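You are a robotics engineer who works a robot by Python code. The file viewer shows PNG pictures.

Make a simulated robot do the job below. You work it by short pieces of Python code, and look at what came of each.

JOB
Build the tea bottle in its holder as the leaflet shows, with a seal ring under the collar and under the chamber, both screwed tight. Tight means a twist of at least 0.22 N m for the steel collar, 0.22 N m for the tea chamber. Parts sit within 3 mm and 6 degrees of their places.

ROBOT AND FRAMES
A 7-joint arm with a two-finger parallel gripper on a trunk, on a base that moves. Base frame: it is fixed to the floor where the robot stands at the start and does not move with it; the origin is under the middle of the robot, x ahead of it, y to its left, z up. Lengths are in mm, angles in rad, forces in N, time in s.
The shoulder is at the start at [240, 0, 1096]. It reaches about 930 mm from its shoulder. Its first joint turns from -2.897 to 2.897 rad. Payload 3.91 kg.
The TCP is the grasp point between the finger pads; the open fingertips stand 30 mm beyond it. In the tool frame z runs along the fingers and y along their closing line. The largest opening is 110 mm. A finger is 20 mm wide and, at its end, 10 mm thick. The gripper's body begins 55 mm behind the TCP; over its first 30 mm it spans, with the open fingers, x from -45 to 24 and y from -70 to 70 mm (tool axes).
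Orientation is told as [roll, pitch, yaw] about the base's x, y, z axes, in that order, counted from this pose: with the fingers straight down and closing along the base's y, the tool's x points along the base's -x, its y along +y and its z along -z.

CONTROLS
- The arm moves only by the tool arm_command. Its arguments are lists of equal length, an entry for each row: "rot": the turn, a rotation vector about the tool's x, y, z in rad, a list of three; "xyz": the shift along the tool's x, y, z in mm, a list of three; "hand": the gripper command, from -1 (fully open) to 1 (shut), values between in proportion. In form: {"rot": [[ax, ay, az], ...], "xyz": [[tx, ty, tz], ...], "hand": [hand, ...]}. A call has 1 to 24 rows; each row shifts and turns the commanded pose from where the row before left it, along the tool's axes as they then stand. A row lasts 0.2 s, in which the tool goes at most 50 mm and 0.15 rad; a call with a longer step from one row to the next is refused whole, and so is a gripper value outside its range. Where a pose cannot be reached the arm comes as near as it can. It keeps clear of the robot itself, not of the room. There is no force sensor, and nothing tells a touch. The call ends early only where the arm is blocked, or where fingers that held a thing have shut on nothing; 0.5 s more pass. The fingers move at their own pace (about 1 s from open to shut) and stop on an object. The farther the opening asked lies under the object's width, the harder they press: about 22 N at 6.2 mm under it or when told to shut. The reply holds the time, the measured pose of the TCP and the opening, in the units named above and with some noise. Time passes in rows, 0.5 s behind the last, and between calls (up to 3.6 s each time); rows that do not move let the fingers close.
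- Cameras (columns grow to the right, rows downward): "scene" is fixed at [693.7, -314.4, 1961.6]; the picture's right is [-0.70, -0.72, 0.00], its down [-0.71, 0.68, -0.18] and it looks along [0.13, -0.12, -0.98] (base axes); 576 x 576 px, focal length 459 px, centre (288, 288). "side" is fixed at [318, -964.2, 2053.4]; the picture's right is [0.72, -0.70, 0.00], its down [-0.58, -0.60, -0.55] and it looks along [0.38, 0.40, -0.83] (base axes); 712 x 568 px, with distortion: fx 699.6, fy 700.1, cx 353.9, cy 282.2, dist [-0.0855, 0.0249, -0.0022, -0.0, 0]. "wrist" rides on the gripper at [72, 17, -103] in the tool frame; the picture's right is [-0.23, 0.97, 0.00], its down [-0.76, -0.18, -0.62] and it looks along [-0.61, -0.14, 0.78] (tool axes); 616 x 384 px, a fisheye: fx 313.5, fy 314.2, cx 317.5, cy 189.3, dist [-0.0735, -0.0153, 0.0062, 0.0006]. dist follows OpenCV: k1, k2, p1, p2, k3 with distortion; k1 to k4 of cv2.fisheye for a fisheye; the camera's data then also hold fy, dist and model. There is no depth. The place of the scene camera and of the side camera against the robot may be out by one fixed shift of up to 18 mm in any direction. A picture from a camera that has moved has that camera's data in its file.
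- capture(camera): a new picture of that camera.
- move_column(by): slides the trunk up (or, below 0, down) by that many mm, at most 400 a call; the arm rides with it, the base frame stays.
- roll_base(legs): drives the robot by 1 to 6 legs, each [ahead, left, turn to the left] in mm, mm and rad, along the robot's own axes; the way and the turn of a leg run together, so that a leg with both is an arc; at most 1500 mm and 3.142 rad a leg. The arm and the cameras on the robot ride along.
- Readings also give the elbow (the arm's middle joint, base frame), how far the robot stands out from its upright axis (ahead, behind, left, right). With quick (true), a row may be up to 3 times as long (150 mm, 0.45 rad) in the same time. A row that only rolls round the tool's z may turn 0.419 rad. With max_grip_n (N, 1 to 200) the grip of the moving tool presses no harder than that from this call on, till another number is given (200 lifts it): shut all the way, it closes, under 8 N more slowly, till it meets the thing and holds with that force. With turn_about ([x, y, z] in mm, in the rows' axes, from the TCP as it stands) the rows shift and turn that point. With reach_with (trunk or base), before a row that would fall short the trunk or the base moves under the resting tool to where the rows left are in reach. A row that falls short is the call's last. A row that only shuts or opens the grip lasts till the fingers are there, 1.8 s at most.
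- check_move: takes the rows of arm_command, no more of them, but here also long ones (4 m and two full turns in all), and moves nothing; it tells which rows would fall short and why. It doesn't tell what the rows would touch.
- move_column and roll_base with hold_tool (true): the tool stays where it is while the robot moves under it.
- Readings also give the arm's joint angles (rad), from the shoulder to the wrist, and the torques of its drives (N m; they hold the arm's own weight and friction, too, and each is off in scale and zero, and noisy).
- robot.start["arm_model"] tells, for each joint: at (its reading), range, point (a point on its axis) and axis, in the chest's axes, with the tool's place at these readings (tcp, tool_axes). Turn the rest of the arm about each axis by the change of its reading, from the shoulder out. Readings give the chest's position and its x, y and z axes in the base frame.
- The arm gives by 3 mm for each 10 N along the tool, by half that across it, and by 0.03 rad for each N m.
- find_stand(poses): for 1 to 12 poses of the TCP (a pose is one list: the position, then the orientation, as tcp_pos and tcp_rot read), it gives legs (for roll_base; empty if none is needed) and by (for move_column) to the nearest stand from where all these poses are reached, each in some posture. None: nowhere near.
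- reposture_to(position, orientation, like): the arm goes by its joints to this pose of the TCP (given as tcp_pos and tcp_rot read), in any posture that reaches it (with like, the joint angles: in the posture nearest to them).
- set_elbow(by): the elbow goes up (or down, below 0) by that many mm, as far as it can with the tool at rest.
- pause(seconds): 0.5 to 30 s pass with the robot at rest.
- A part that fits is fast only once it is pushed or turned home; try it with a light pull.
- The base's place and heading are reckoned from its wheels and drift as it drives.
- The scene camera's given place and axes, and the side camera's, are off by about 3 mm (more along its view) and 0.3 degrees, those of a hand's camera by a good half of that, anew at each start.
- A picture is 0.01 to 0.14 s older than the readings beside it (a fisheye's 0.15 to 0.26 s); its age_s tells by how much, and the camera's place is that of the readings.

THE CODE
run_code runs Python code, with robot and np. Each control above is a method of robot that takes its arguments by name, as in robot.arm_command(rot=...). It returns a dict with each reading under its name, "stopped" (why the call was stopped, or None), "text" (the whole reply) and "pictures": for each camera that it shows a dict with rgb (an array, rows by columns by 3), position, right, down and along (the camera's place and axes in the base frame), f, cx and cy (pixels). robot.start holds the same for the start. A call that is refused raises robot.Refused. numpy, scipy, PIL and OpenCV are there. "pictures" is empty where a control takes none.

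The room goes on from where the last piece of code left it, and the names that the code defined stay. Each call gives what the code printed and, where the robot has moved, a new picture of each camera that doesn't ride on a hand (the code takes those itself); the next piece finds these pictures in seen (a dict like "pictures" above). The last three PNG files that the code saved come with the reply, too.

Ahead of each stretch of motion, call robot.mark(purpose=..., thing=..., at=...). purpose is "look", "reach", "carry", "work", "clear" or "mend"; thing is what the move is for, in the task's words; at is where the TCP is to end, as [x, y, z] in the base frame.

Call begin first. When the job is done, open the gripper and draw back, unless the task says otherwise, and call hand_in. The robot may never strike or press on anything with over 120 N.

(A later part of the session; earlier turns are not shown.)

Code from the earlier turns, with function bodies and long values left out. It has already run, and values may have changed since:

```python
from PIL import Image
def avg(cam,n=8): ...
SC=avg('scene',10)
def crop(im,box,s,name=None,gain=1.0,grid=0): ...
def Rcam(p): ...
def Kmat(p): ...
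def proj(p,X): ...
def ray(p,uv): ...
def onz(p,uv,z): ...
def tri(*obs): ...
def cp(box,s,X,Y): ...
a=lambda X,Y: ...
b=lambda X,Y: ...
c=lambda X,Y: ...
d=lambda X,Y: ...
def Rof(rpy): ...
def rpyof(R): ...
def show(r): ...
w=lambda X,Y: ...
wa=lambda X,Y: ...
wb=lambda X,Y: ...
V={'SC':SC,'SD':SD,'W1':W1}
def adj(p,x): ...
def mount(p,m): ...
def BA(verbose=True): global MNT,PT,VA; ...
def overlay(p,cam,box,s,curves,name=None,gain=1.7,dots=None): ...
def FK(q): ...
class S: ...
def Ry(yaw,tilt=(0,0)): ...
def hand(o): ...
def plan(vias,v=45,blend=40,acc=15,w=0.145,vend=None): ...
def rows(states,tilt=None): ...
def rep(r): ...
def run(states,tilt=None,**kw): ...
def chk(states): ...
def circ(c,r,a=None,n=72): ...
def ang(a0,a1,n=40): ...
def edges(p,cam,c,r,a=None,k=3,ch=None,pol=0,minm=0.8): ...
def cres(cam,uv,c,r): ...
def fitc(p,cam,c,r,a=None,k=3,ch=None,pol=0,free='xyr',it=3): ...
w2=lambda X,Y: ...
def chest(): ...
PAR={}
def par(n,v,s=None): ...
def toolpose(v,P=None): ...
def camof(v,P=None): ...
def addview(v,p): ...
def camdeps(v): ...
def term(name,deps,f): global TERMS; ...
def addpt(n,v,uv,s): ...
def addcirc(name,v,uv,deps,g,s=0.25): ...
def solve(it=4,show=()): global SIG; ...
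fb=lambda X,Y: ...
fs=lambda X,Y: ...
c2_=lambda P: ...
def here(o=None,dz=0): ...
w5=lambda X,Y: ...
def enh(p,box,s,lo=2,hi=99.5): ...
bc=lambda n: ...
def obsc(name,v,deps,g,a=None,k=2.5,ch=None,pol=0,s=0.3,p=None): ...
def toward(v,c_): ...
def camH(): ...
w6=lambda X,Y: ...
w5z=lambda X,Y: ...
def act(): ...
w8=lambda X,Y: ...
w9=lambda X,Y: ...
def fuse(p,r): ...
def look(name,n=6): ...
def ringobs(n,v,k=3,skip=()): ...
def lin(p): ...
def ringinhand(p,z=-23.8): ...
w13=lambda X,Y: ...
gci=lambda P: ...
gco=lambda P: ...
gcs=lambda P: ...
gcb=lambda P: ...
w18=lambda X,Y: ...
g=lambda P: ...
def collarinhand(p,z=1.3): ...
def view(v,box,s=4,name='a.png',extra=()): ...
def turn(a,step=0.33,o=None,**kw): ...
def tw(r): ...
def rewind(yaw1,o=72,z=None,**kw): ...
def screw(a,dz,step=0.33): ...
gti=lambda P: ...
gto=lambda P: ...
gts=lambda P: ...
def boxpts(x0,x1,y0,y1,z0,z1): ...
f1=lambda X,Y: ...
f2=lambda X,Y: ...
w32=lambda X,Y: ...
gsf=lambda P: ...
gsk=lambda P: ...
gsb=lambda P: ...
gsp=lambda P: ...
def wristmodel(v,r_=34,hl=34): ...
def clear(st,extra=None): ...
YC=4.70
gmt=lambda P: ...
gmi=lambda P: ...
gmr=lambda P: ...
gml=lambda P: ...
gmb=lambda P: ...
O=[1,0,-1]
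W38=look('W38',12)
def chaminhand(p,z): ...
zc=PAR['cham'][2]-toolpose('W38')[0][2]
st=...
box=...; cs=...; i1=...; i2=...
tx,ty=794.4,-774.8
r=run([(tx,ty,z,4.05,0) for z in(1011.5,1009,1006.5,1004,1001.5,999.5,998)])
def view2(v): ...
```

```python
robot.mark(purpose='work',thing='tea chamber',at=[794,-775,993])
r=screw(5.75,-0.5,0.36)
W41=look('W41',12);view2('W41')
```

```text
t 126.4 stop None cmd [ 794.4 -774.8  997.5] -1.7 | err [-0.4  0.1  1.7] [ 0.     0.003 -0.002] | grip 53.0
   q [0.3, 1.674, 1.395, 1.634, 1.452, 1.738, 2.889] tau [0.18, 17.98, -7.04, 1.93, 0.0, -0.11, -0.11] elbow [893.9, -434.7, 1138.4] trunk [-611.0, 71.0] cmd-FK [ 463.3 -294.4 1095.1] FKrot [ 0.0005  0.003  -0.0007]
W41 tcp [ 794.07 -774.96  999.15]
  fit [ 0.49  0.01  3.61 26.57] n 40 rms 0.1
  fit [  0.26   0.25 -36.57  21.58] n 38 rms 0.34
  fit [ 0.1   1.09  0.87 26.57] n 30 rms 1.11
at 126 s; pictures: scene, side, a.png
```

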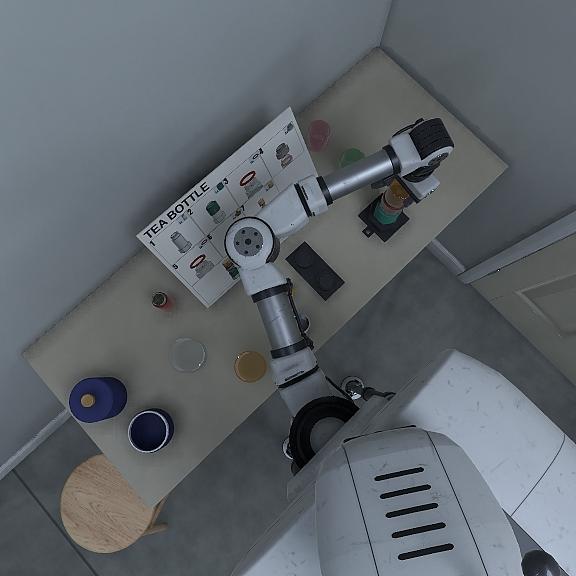

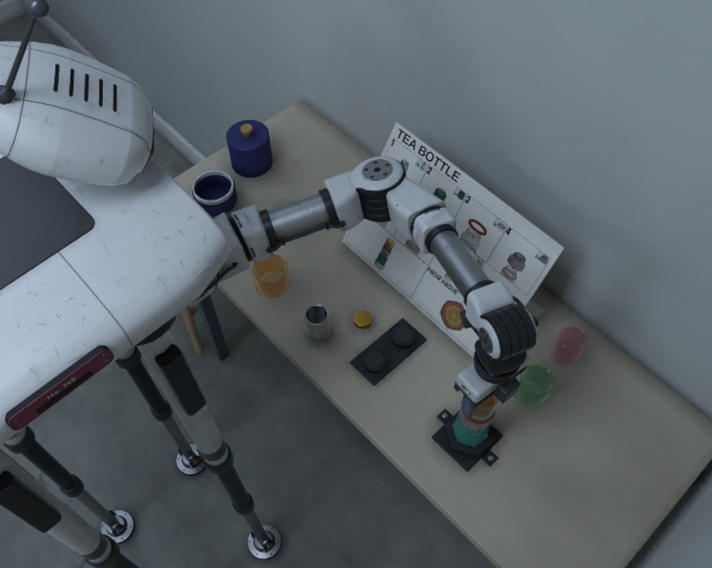

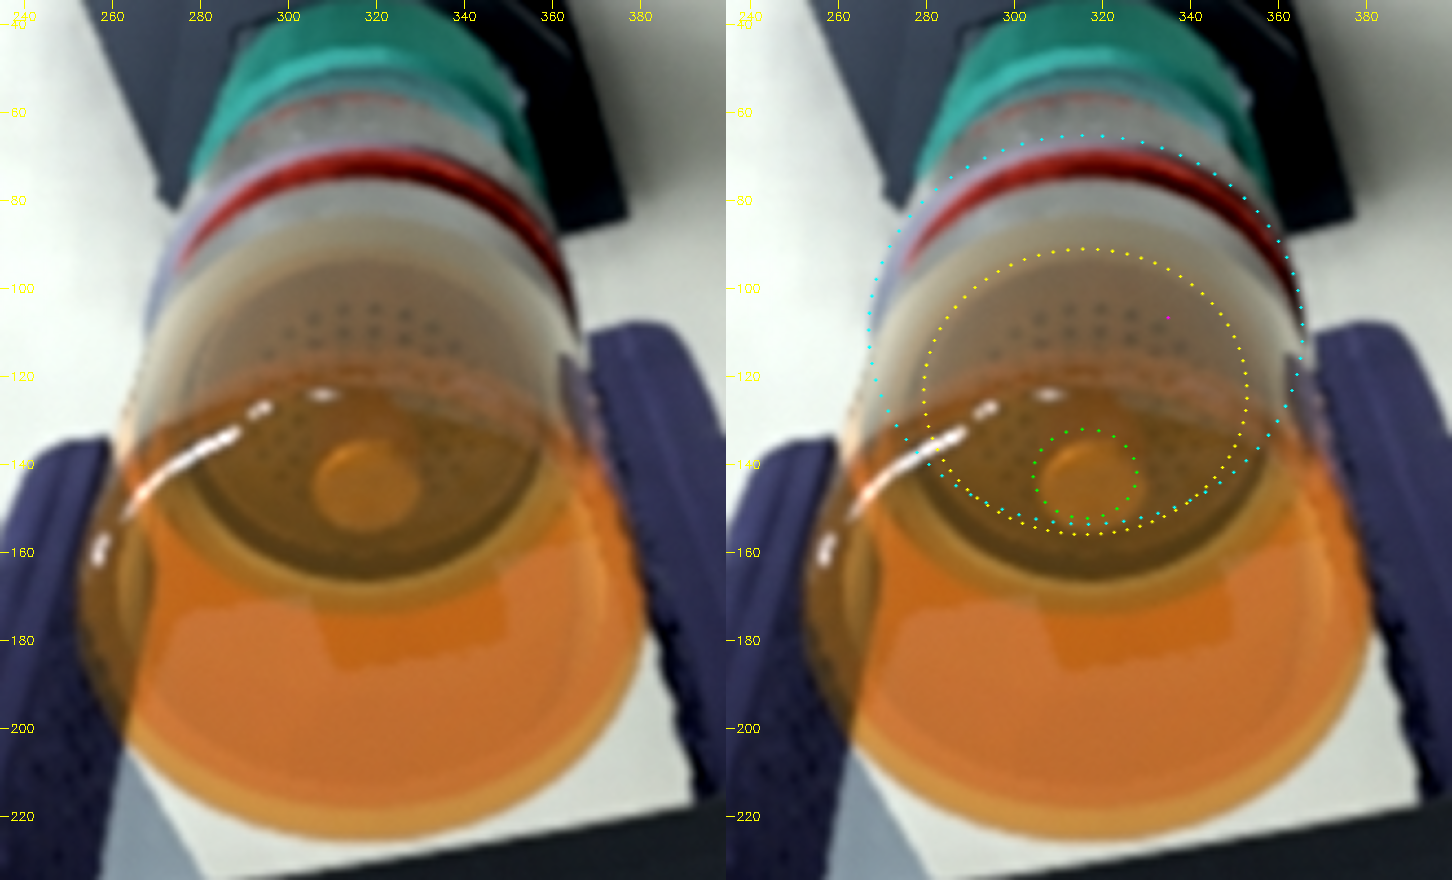

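```python
def stroke(a,dz,parts=2,step=0.39):
    st=[];p=S.p.copy();y=S.yaw
    for k in range(parts):
        p=p+[0,0,dz/parts];y-=0.148;st.append(np.r_[p,y,0]);b_=a/parts-0.148;n=int(np.ceil(b_/step-1e-9))
        for i in range(n): y-=b_/n;st.append(np.r_[p,y,0])
    return run(st)
r=rewind(4.05,o=68,z=[794.2,-774.9,998.5])
r=stroke(5.75,-2.7)
W42=look('W42',12);view2('W42')
```

```text
t 131.4 stop None cmd [ 794.2 -774.9  998.5] 4.05 | err [-0.6  0.2  0.6] [-0.     0.001 -0.001] | grip 53.6
   q [0.286, 1.929, 1.63, 1.635, 1.215, 1.492, -2.803] tau [0.63, 18.85, -7.43, 0.55, -0.18, -0.14, -0.12] elbow [878.3, -425.4, 1219.5] trunk [-611.0, 71.0] cmd-FK [ 463.9 -294.2 1095.1] FKrot [-0.0005  0.0012 -0.0016]
t 135.0 stop None cmd [ 794.2 -774.9  995.8] -1.7 | err [-0.9 -0.3 -0.6] [-0.003  0.002  0.001] | grip 53.6
   q [0.3, 1.669, 1.398, 1.637, 1.457, 1.733, 2.887] tau [-0.25, 18.73, -7.9, 1.98, -0.1, -0.16, -0.12] elbow [893.8, -430.9, 1139.6] trunk [-611.0, 71.0] cmd-FK [ 463.8 -294.  1096.5] FKrot [-0.0015  0.0036 -0.0005]
W42 tcp [ 793.07 -775.59  995.59]
  fit [ 0.26 -0.01  3.61 26.57] n 40 rms 0.1
  fit [ -0.     0.17 -36.57  21.58] n 37 rms 0.19
  fit [-0.15  1.11  0.87 26.57] n 30 rms 1.14
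at 135 s; pictures: scene, side, a.png
```

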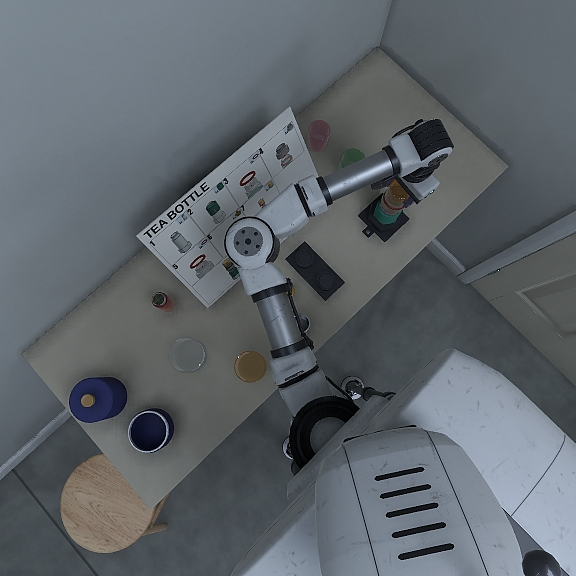

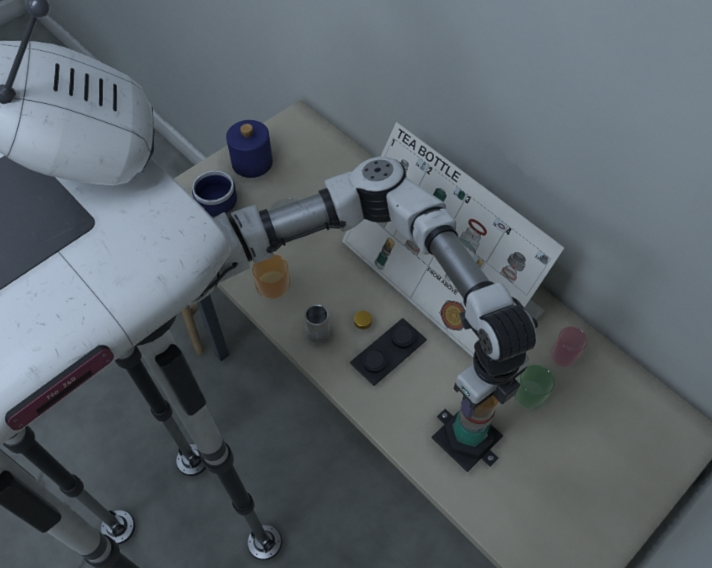

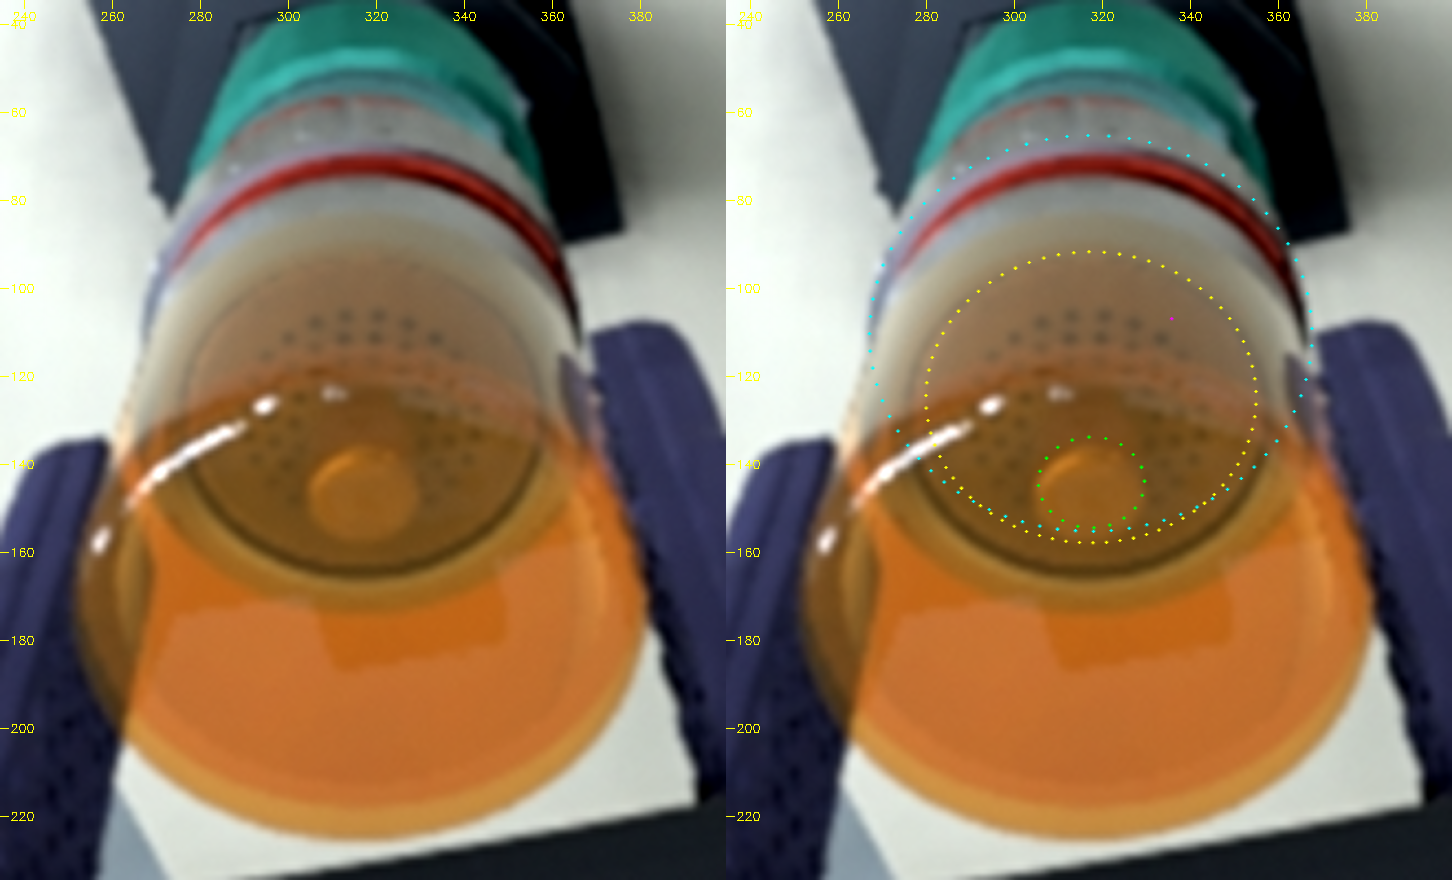

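```python
r=rewind(4.05,o=68,z=[794.2,-774.9,996.0],max_grip_n=14)
for a_,dz in((2.9,-1.5),(1.43,-0.6),(1.42,-0.6)):
    r=screw(a_,dz,0.36)
    if tw(r)>0.08 or r['stopped']: break
W43=look('W43',12);view2('W43')
```

```text
t 140.4 stop None cmd [ 794.2 -774.9  996. ] 4.05 | err [-0.7  0.1 -0.3] [ 0.001 -0.001  0.001] | grip 53.6
   q [0.288, 1.957, 1.665, 1.639, 1.19, 1.457, -2.796] tau [0.84, 18.09, -7.29, 0.09, -0.17, -0.08, -0.15] elbow [871.0, -422.5, 1226.8] trunk [-611.0, 71.0] cmd-FK [ 463.6 -294.4 1096. ] FKrot [-0.0011 -0.0003  0.0008]
t 142.7 stop None cmd [ 794.2 -774.9  994.5] 1.15 | err [-1.2 -1.1  0.1] [-0.001 -0.003 -0.004] | grip 53.3
   q [0.288, 1.752, 1.478, 1.639, 1.384, 1.649, 0.052] tau [0.54, 18.57, -7.92, 1.19, -0.02, -0.04, -0.12] elbow [894.8, -427.9, 1166.0] trunk [-611.0, 71.0] cmd-FK [ 463.  -294.2 1096.6] FKrot [-0.0008 -0.0007 -0.0031]
t 144.1 stop None cmd [ 794.2 -774.9  993.9] -0.28 | err [-2.3 -0.1  0.6] [-0.001  0.001 -0.004] | grip 53.3
   q [0.295, 1.691, 1.421, 1.641, 1.44, 1.71, 1.473] tau [0.19, 18.79, -8.09, 1.64, 0.01, -0.11, -0.14] elbow [893.7, -431.4, 1145.0] trunk [-611.0, 71.0] cmd-FK [ 463.6 -294.5 1095.8] FKrot [-0.0009 -0.0006 -0.0055]
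t 145.5 stop None cmd [ 794.2 -774.9  993.3] -1.7 | err [-0.6  0.5  0.5] [-0.001  0.    -0.005] | grip 53.3
   q [0.302, 1.649, 1.382, 1.639, 1.477, 1.752, 2.887] tau [0.8, 18.84, -7.8, 1.64, -0.12, -0.13, -0.11] elbow [896.0, -433.7, 1128.9] trunk [-611.0, 71.0] cmd-FK [ 463.2 -294.5 1095.1] FKrot [-0.0005  0.0017 -0.0025]
W43 tcp [ 793.41 -774.68  994.2 ]
  fit [ 0.3   0.06  3.61 26.57] n 40 rms 0.15
  fit [  0.61   0.12 -36.57  21.58] n 40 rms 0.48
  fit [ 0.29  1.17  0.87 26.57] n 31 rms 0.9
at 145 s; pictures: scene, side, a.png
```

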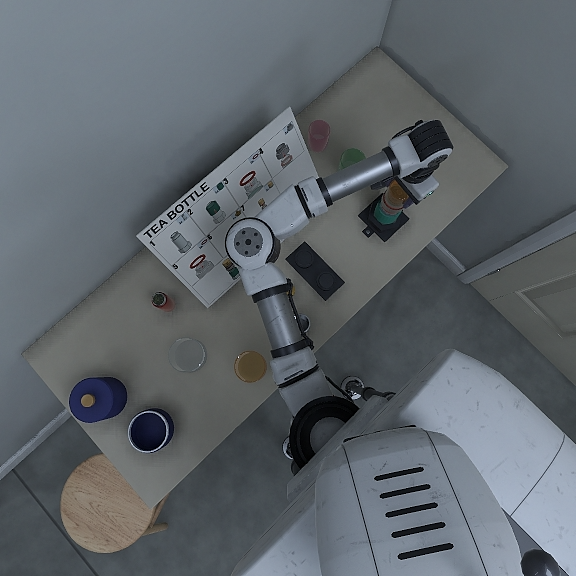

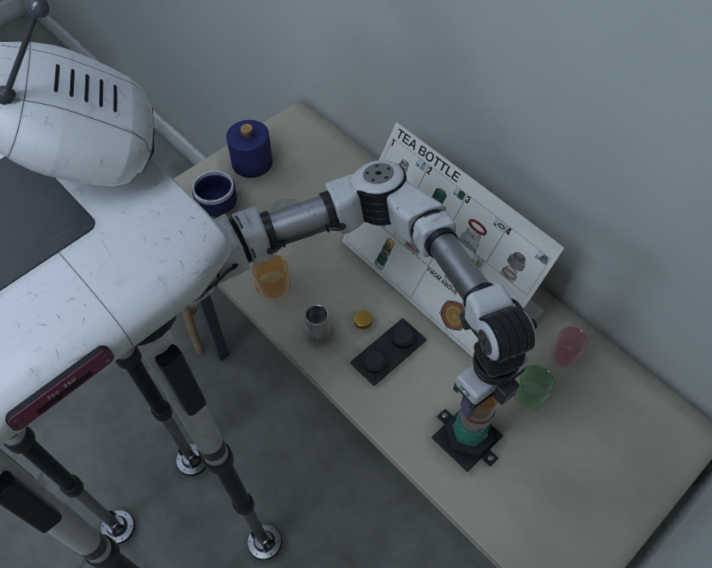

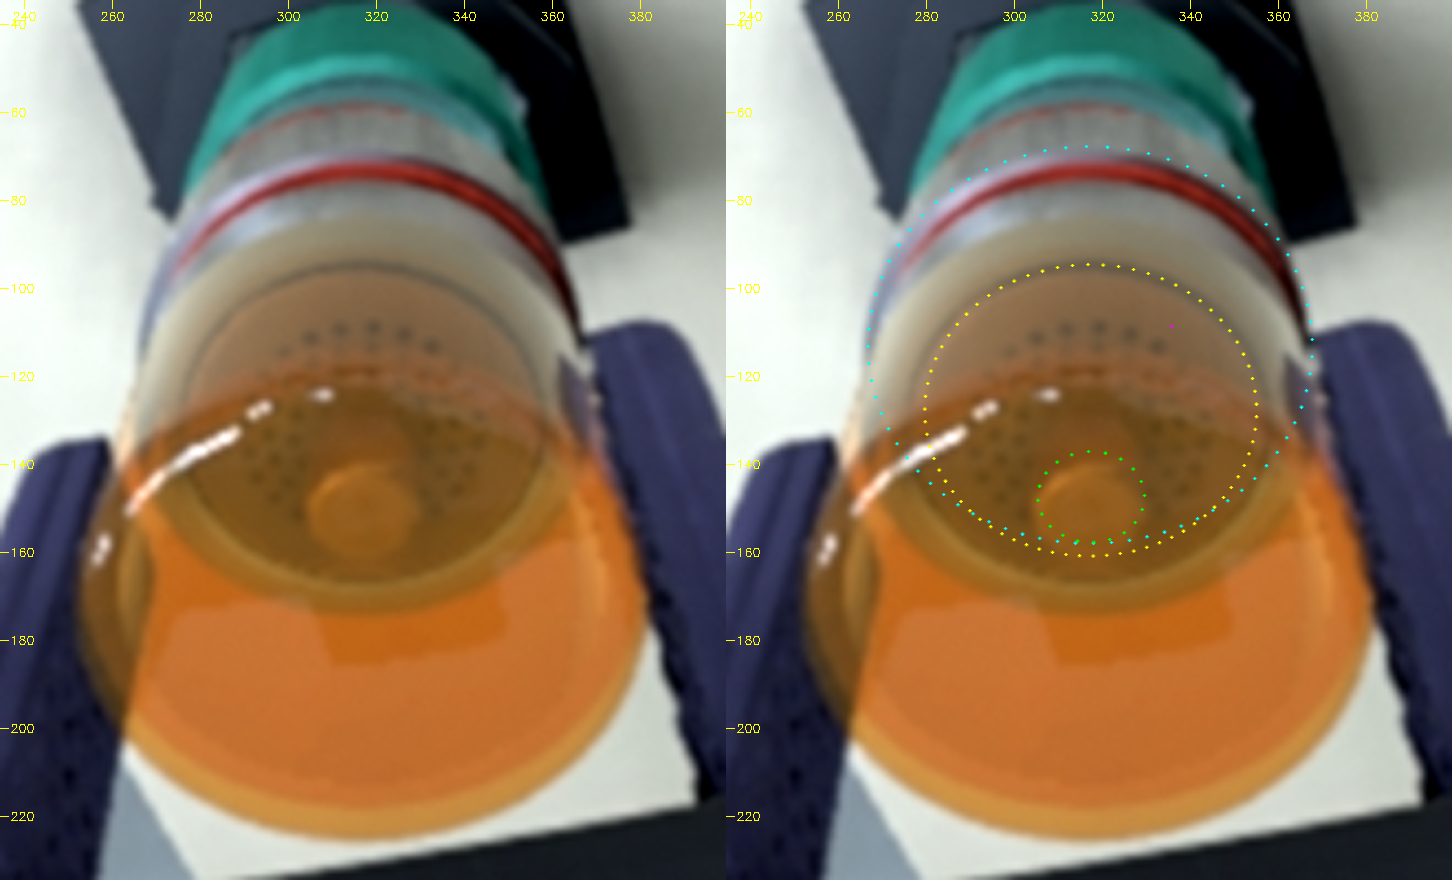

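```python
r=rewind(3.3,o=68,z=[794.2,-774.9,993.6])
for i in range(5):
    r=screw(1.2 if i==0 else 0.85,-0.7 if i==0 else -0.33,0.28)
    if tw(r)>0.07 or r['stopped']: break
print('twist',round(tw(r),2))
W44=look('W44',12);view2('W44')
```

```text
t 150.0 stop None cmd [ 794.2 -774.9  993.6] 3.3 | err [-0.6 -1.7  0.2] [ 0.002  0.    -0.001] | grip 52.6
   q [0.284, 1.871, 1.59, 1.639, 1.271, 1.532, -2.073] tau [0.63, 18.62, -7.59, 0.41, -0.07, -0.15, -0.13] elbow [880.3, -425.7, 1204.8] trunk [-611.0, 71.0] cmd-FK [ 463.5 -294.3 1096.3] FKrot [0.0002 0.0014 0.0004]
t 151.4 stop None cmd [ 794.2 -774.9  992.9] 2.1 | err [-1.5 -0.2 -0.5] [0.003 0.001 0.002] | grip 52.6
   q [0.286, 1.796, 1.522, 1.639, 1.342, 1.606, -0.892] tau [0.59, 17.6, -7.08, 1.21, -0.09, -0.18, -0.12] elbow [889.8, -426.6, 1179.7] trunk [-611.0, 71.0] cmd-FK [ 463.4 -294.5 1096.3] FKrot [ 0.0031 -0.0005 -0.0006]
t 152.6 stop None cmd [ 794.2 -774.9  992.6] 1.25 | err [-1.6 -0.2 -0.7] [0.    0.001 0.004] | grip 53.7
   q [0.288, 1.752, 1.484, 1.641, 1.382, 1.644, -0.054] tau [1.31, 18.39, -6.9, 1.62, 0.02, -0.07, 0.0] elbow [893.7, -429.6, 1167.7] trunk [-611.0, 71.0] cmd-FK [ 463.7 -294.4 1097.1] FKrot [0.0012 0.001  0.0019]
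twist 0.14
W44 tcp [ 793.32 -775.18  992.63]
  fit [-0.39  0.42  3.61 26.57] n 39 rms 0.2
  fit [ -0.48   1.02 -36.57  21.58] n 38 rms 0.82
  fit [-1.39  0.29  0.87 26.57] n 31 rms 0.87
at 153 s; pictures: scene, side, a.png
```

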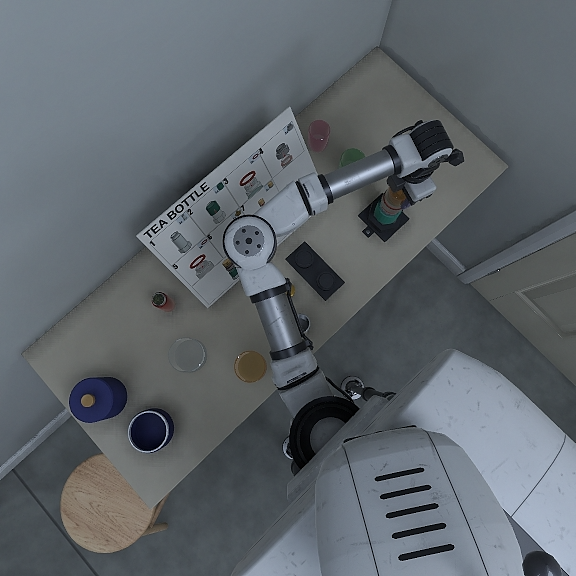

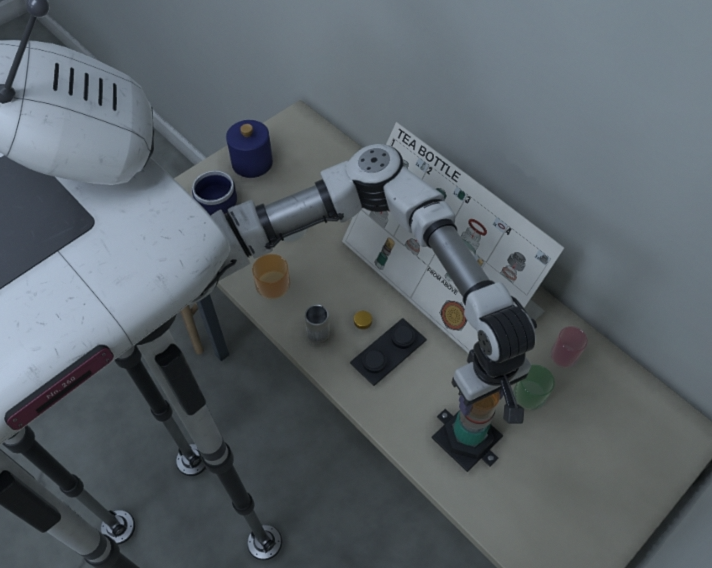

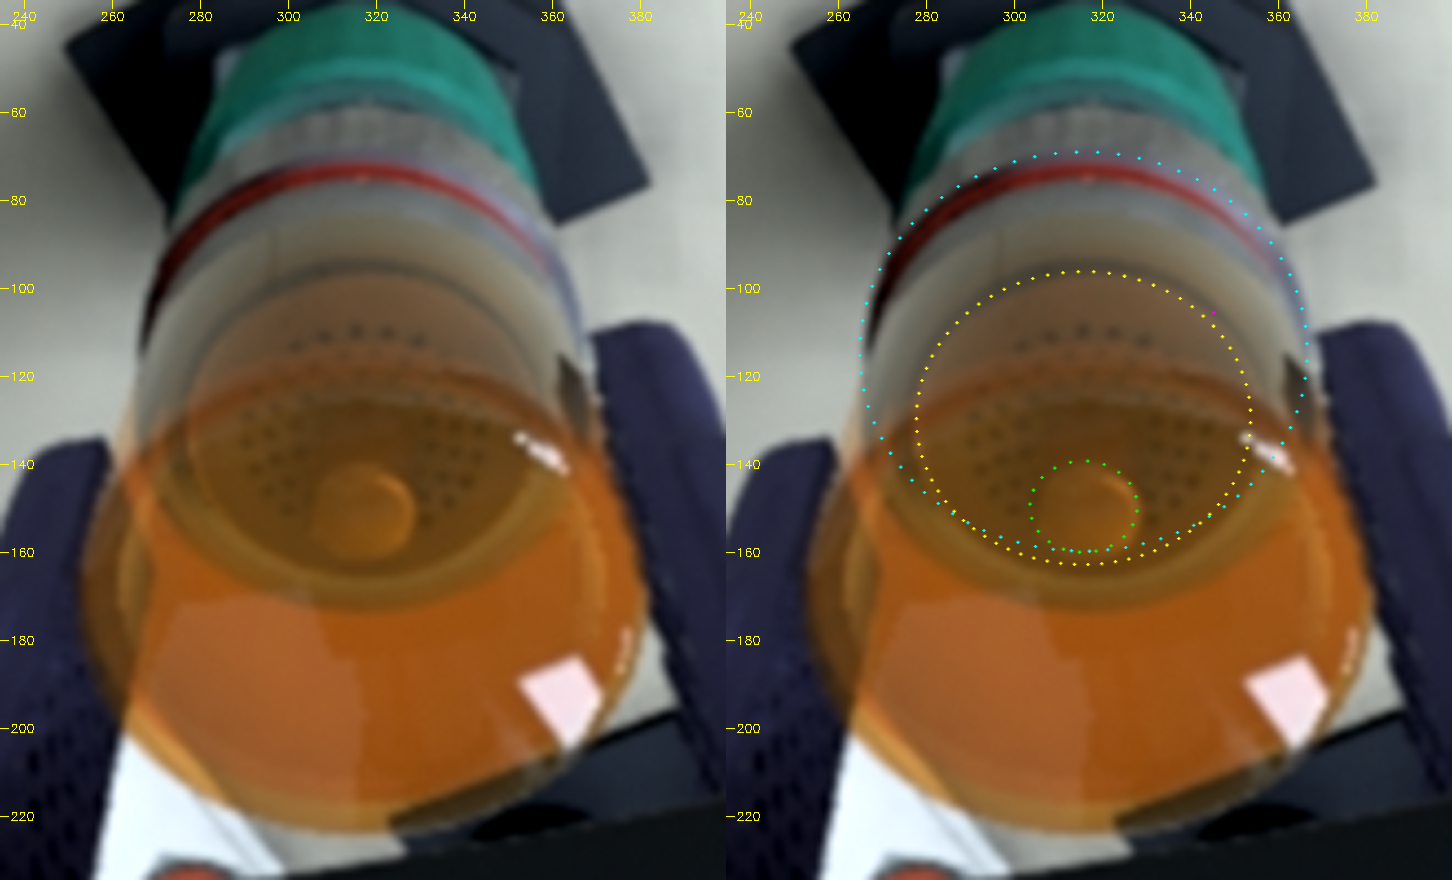

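```python
r=run([here(0)]+[np.r_[S.p,S.yaw-a_,0] for a_ in(0.08,0.16)],max_grip_n=200);print('twist',round(tw(r),2))
for i in range(2):
    if tw(r)>0.37 or r['stopped']: break
    r=turn(0.14,0.07);print('twist',round(tw(r),2))
W45=look('W45',12);view2('W45')
```

```text
t 153.5 stop None cmd [ 794.2 -774.9  992.6] 1.09 | err [-0.5  0.7  0.2] [0.    0.001 0.023] | grip 52.9
   q [0.286, 1.735, 1.468, 1.642, 1.398, 1.658, 0.08] tau [0.86, 17.81, -6.88, 1.48, 0.04, 0.34, 0.3] elbow [892.1, -428.1, 1159.8] trunk [-611.0, 71.0] cmd-FK [ 462.5 -294.8 1097. ] FKrot [-0.0017  0.0017  0.0274]
twist 0.44
W45 tcp [ 793.95 -774.99  992.81]
  fit [-0.57  0.17  3.61 26.57] n 40 rms 0.17
  fit [ -0.69   0.85 -36.57  21.58] n 37 rms 0.79
  fit [-1.47  0.23  0.87 26.57] n 30 rms 1.02
at 154 s; pictures: scene, side, a.png
```

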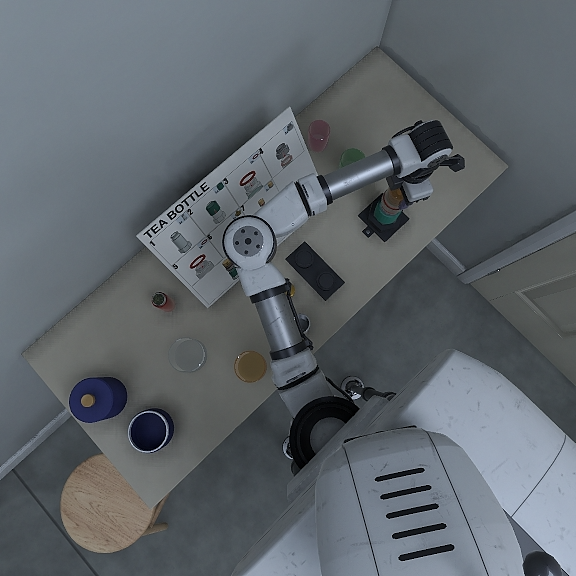

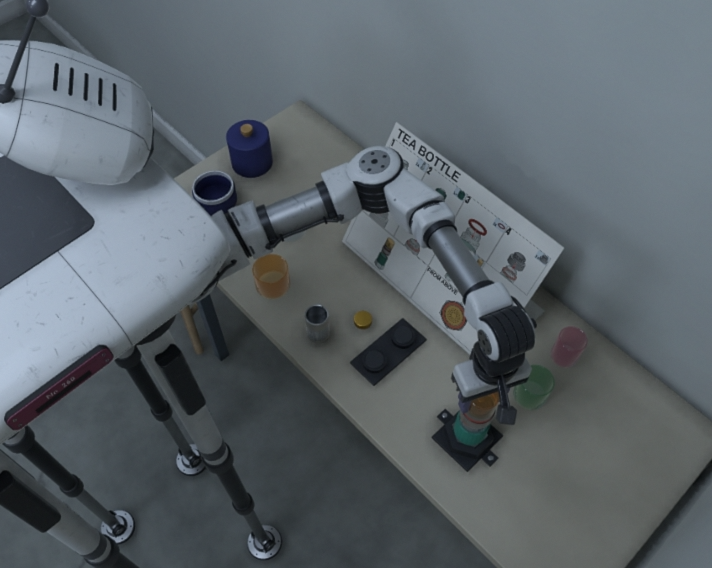

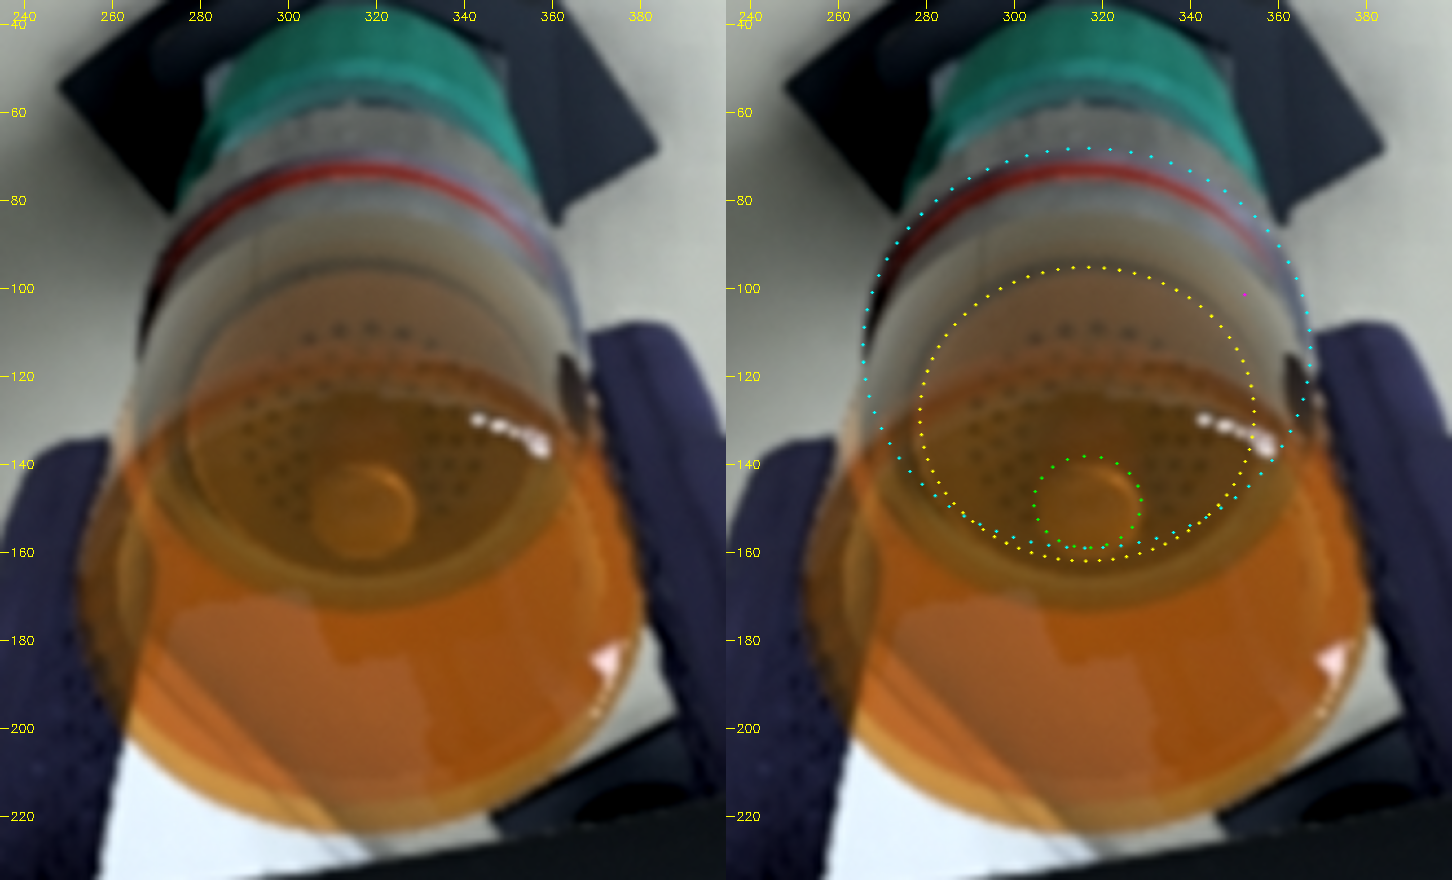

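```python
robot.mark(purpose='clear',thing='tea chamber',at=[790,-640,1090])
st0=[here(80)];S.open=80
st=plan([(794.2,-774.9,1075,S.yaw,100),(790,-640,1090,S.yaw-0.45,110)],blend=30)
r=run(np.vstack([st0,st]))
SCf=avg('scene',8);SDf=avg('side',8);Wf=look('Wf',10)
ax=PAR['ctop'][:2]
cs=[circ(np.r_[ax,996.4],26.5,n=40),circ(np.r_[ax,937.6],29,n=40),circ(np.r_[ax,PAR['bft'][0]],29.6,n=40)]
i1=overlay(SCf,camof('SC'),(355,172,425,242),10,[]);i2=overlay(SDf,camof('SD'),(428,372,528,472),7,[])
Image.fromarray(np.hstack([i1,i2])).save('a.png')
overlay(Wf,camof('Wf'),(0,0,400,220),3.2,cs,'b.png',1.9)
Image.fromarray(np.vstack([np.hstack([crop(p['fl'],(20,90,430,460),1.7,None,1.5) for p in(SC,SCf)])])).save('c.png')
```

```text
t 156.3 stop None cmd [ 790. -640. 1090.] 0.64 | err [-1.3 -0.2  0.4] [-0.001  0.003 -0.003] | grip 108.1
   q [-0.059, 1.864, 1.222, 1.965, 1.159, 1.759, 0.508] tau [0.91, 15.33, -7.2, 0.19, -0.19, -0.1, -0.17] elbow [904.2, -307.2, 1215.3] trunk [-611.0, 71.0] cmd-FK [ 463.8 -293.8 1096.8] FKrot [-0.0036  0.002  -0.0046]
Wf tcp [ 788.58 -640.91 1090.39]
at 156 s; pictures: scene, side, a.png, b.png, c.png
```

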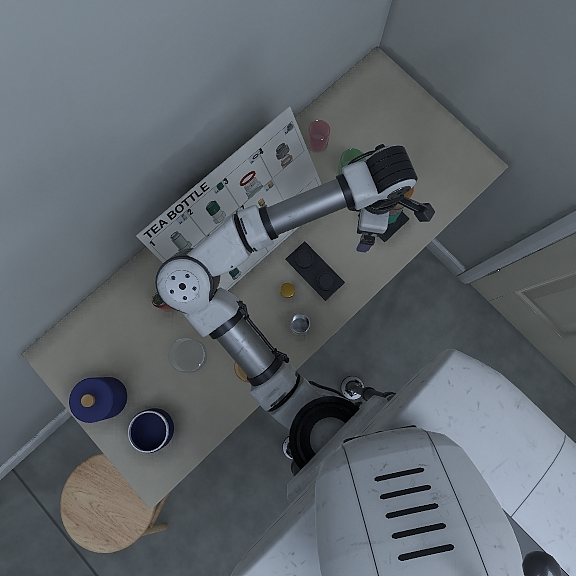

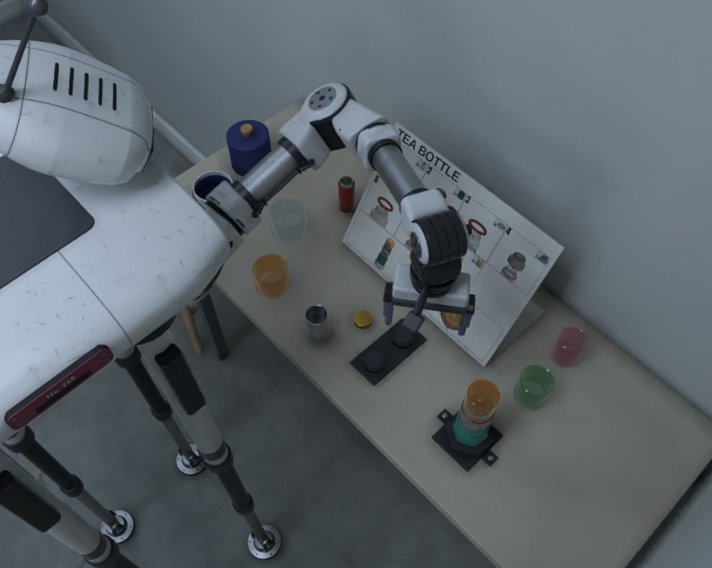

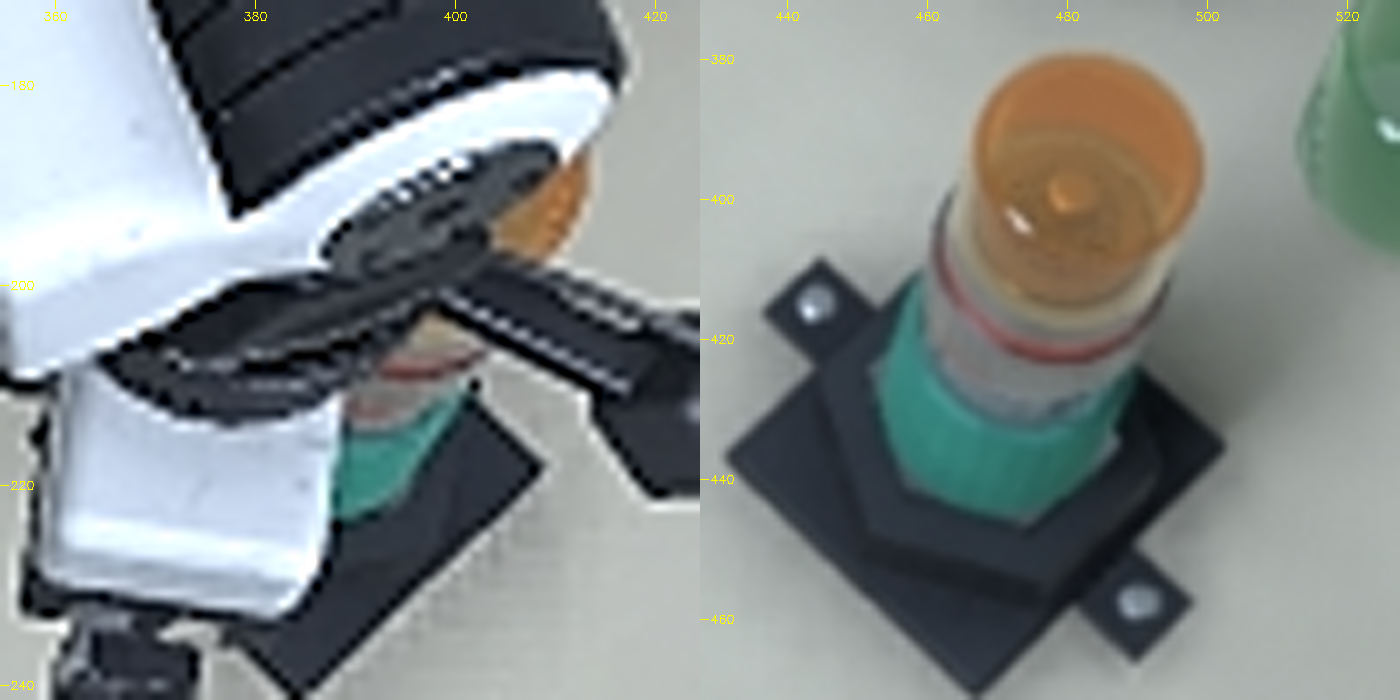

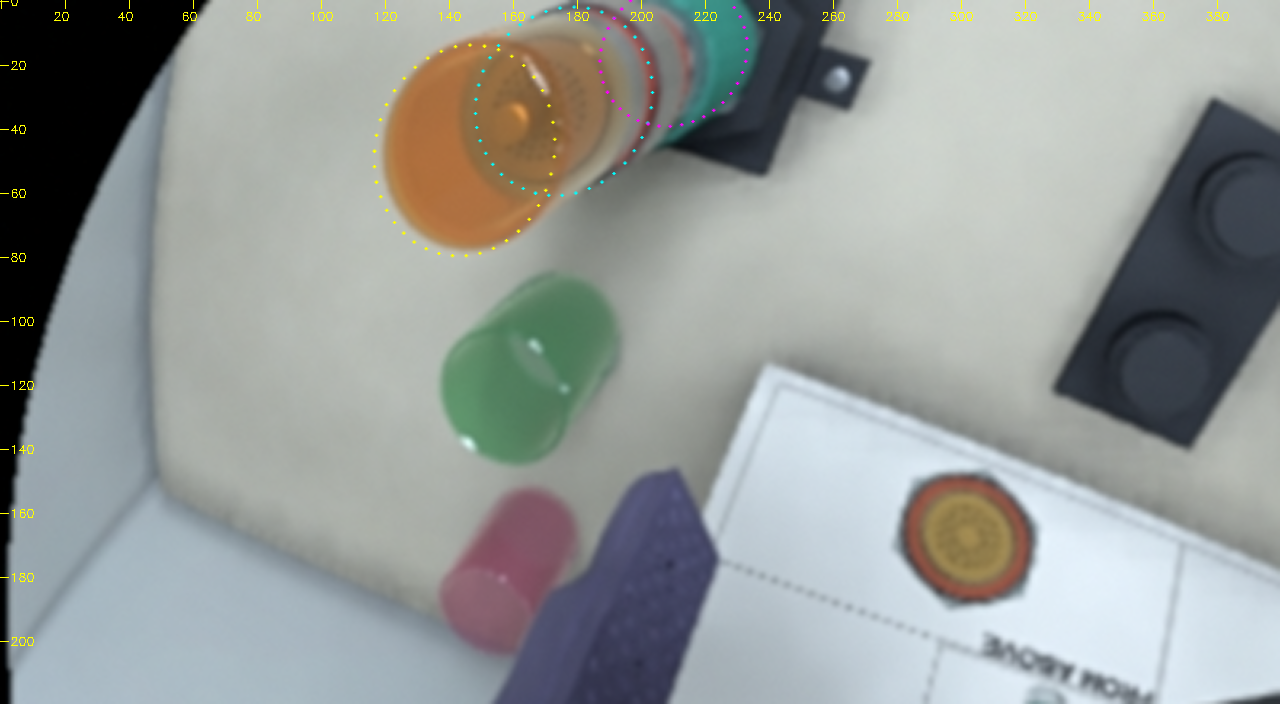

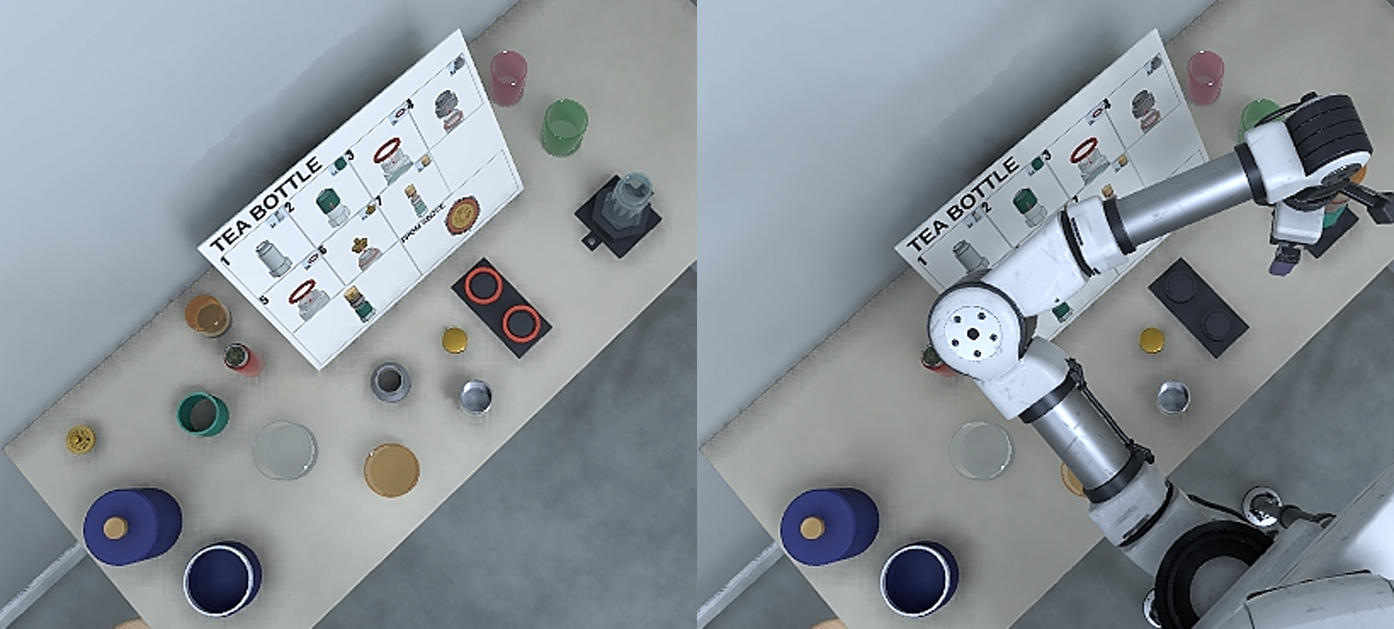

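Request:
hand_in()

```text
Handed in.
```

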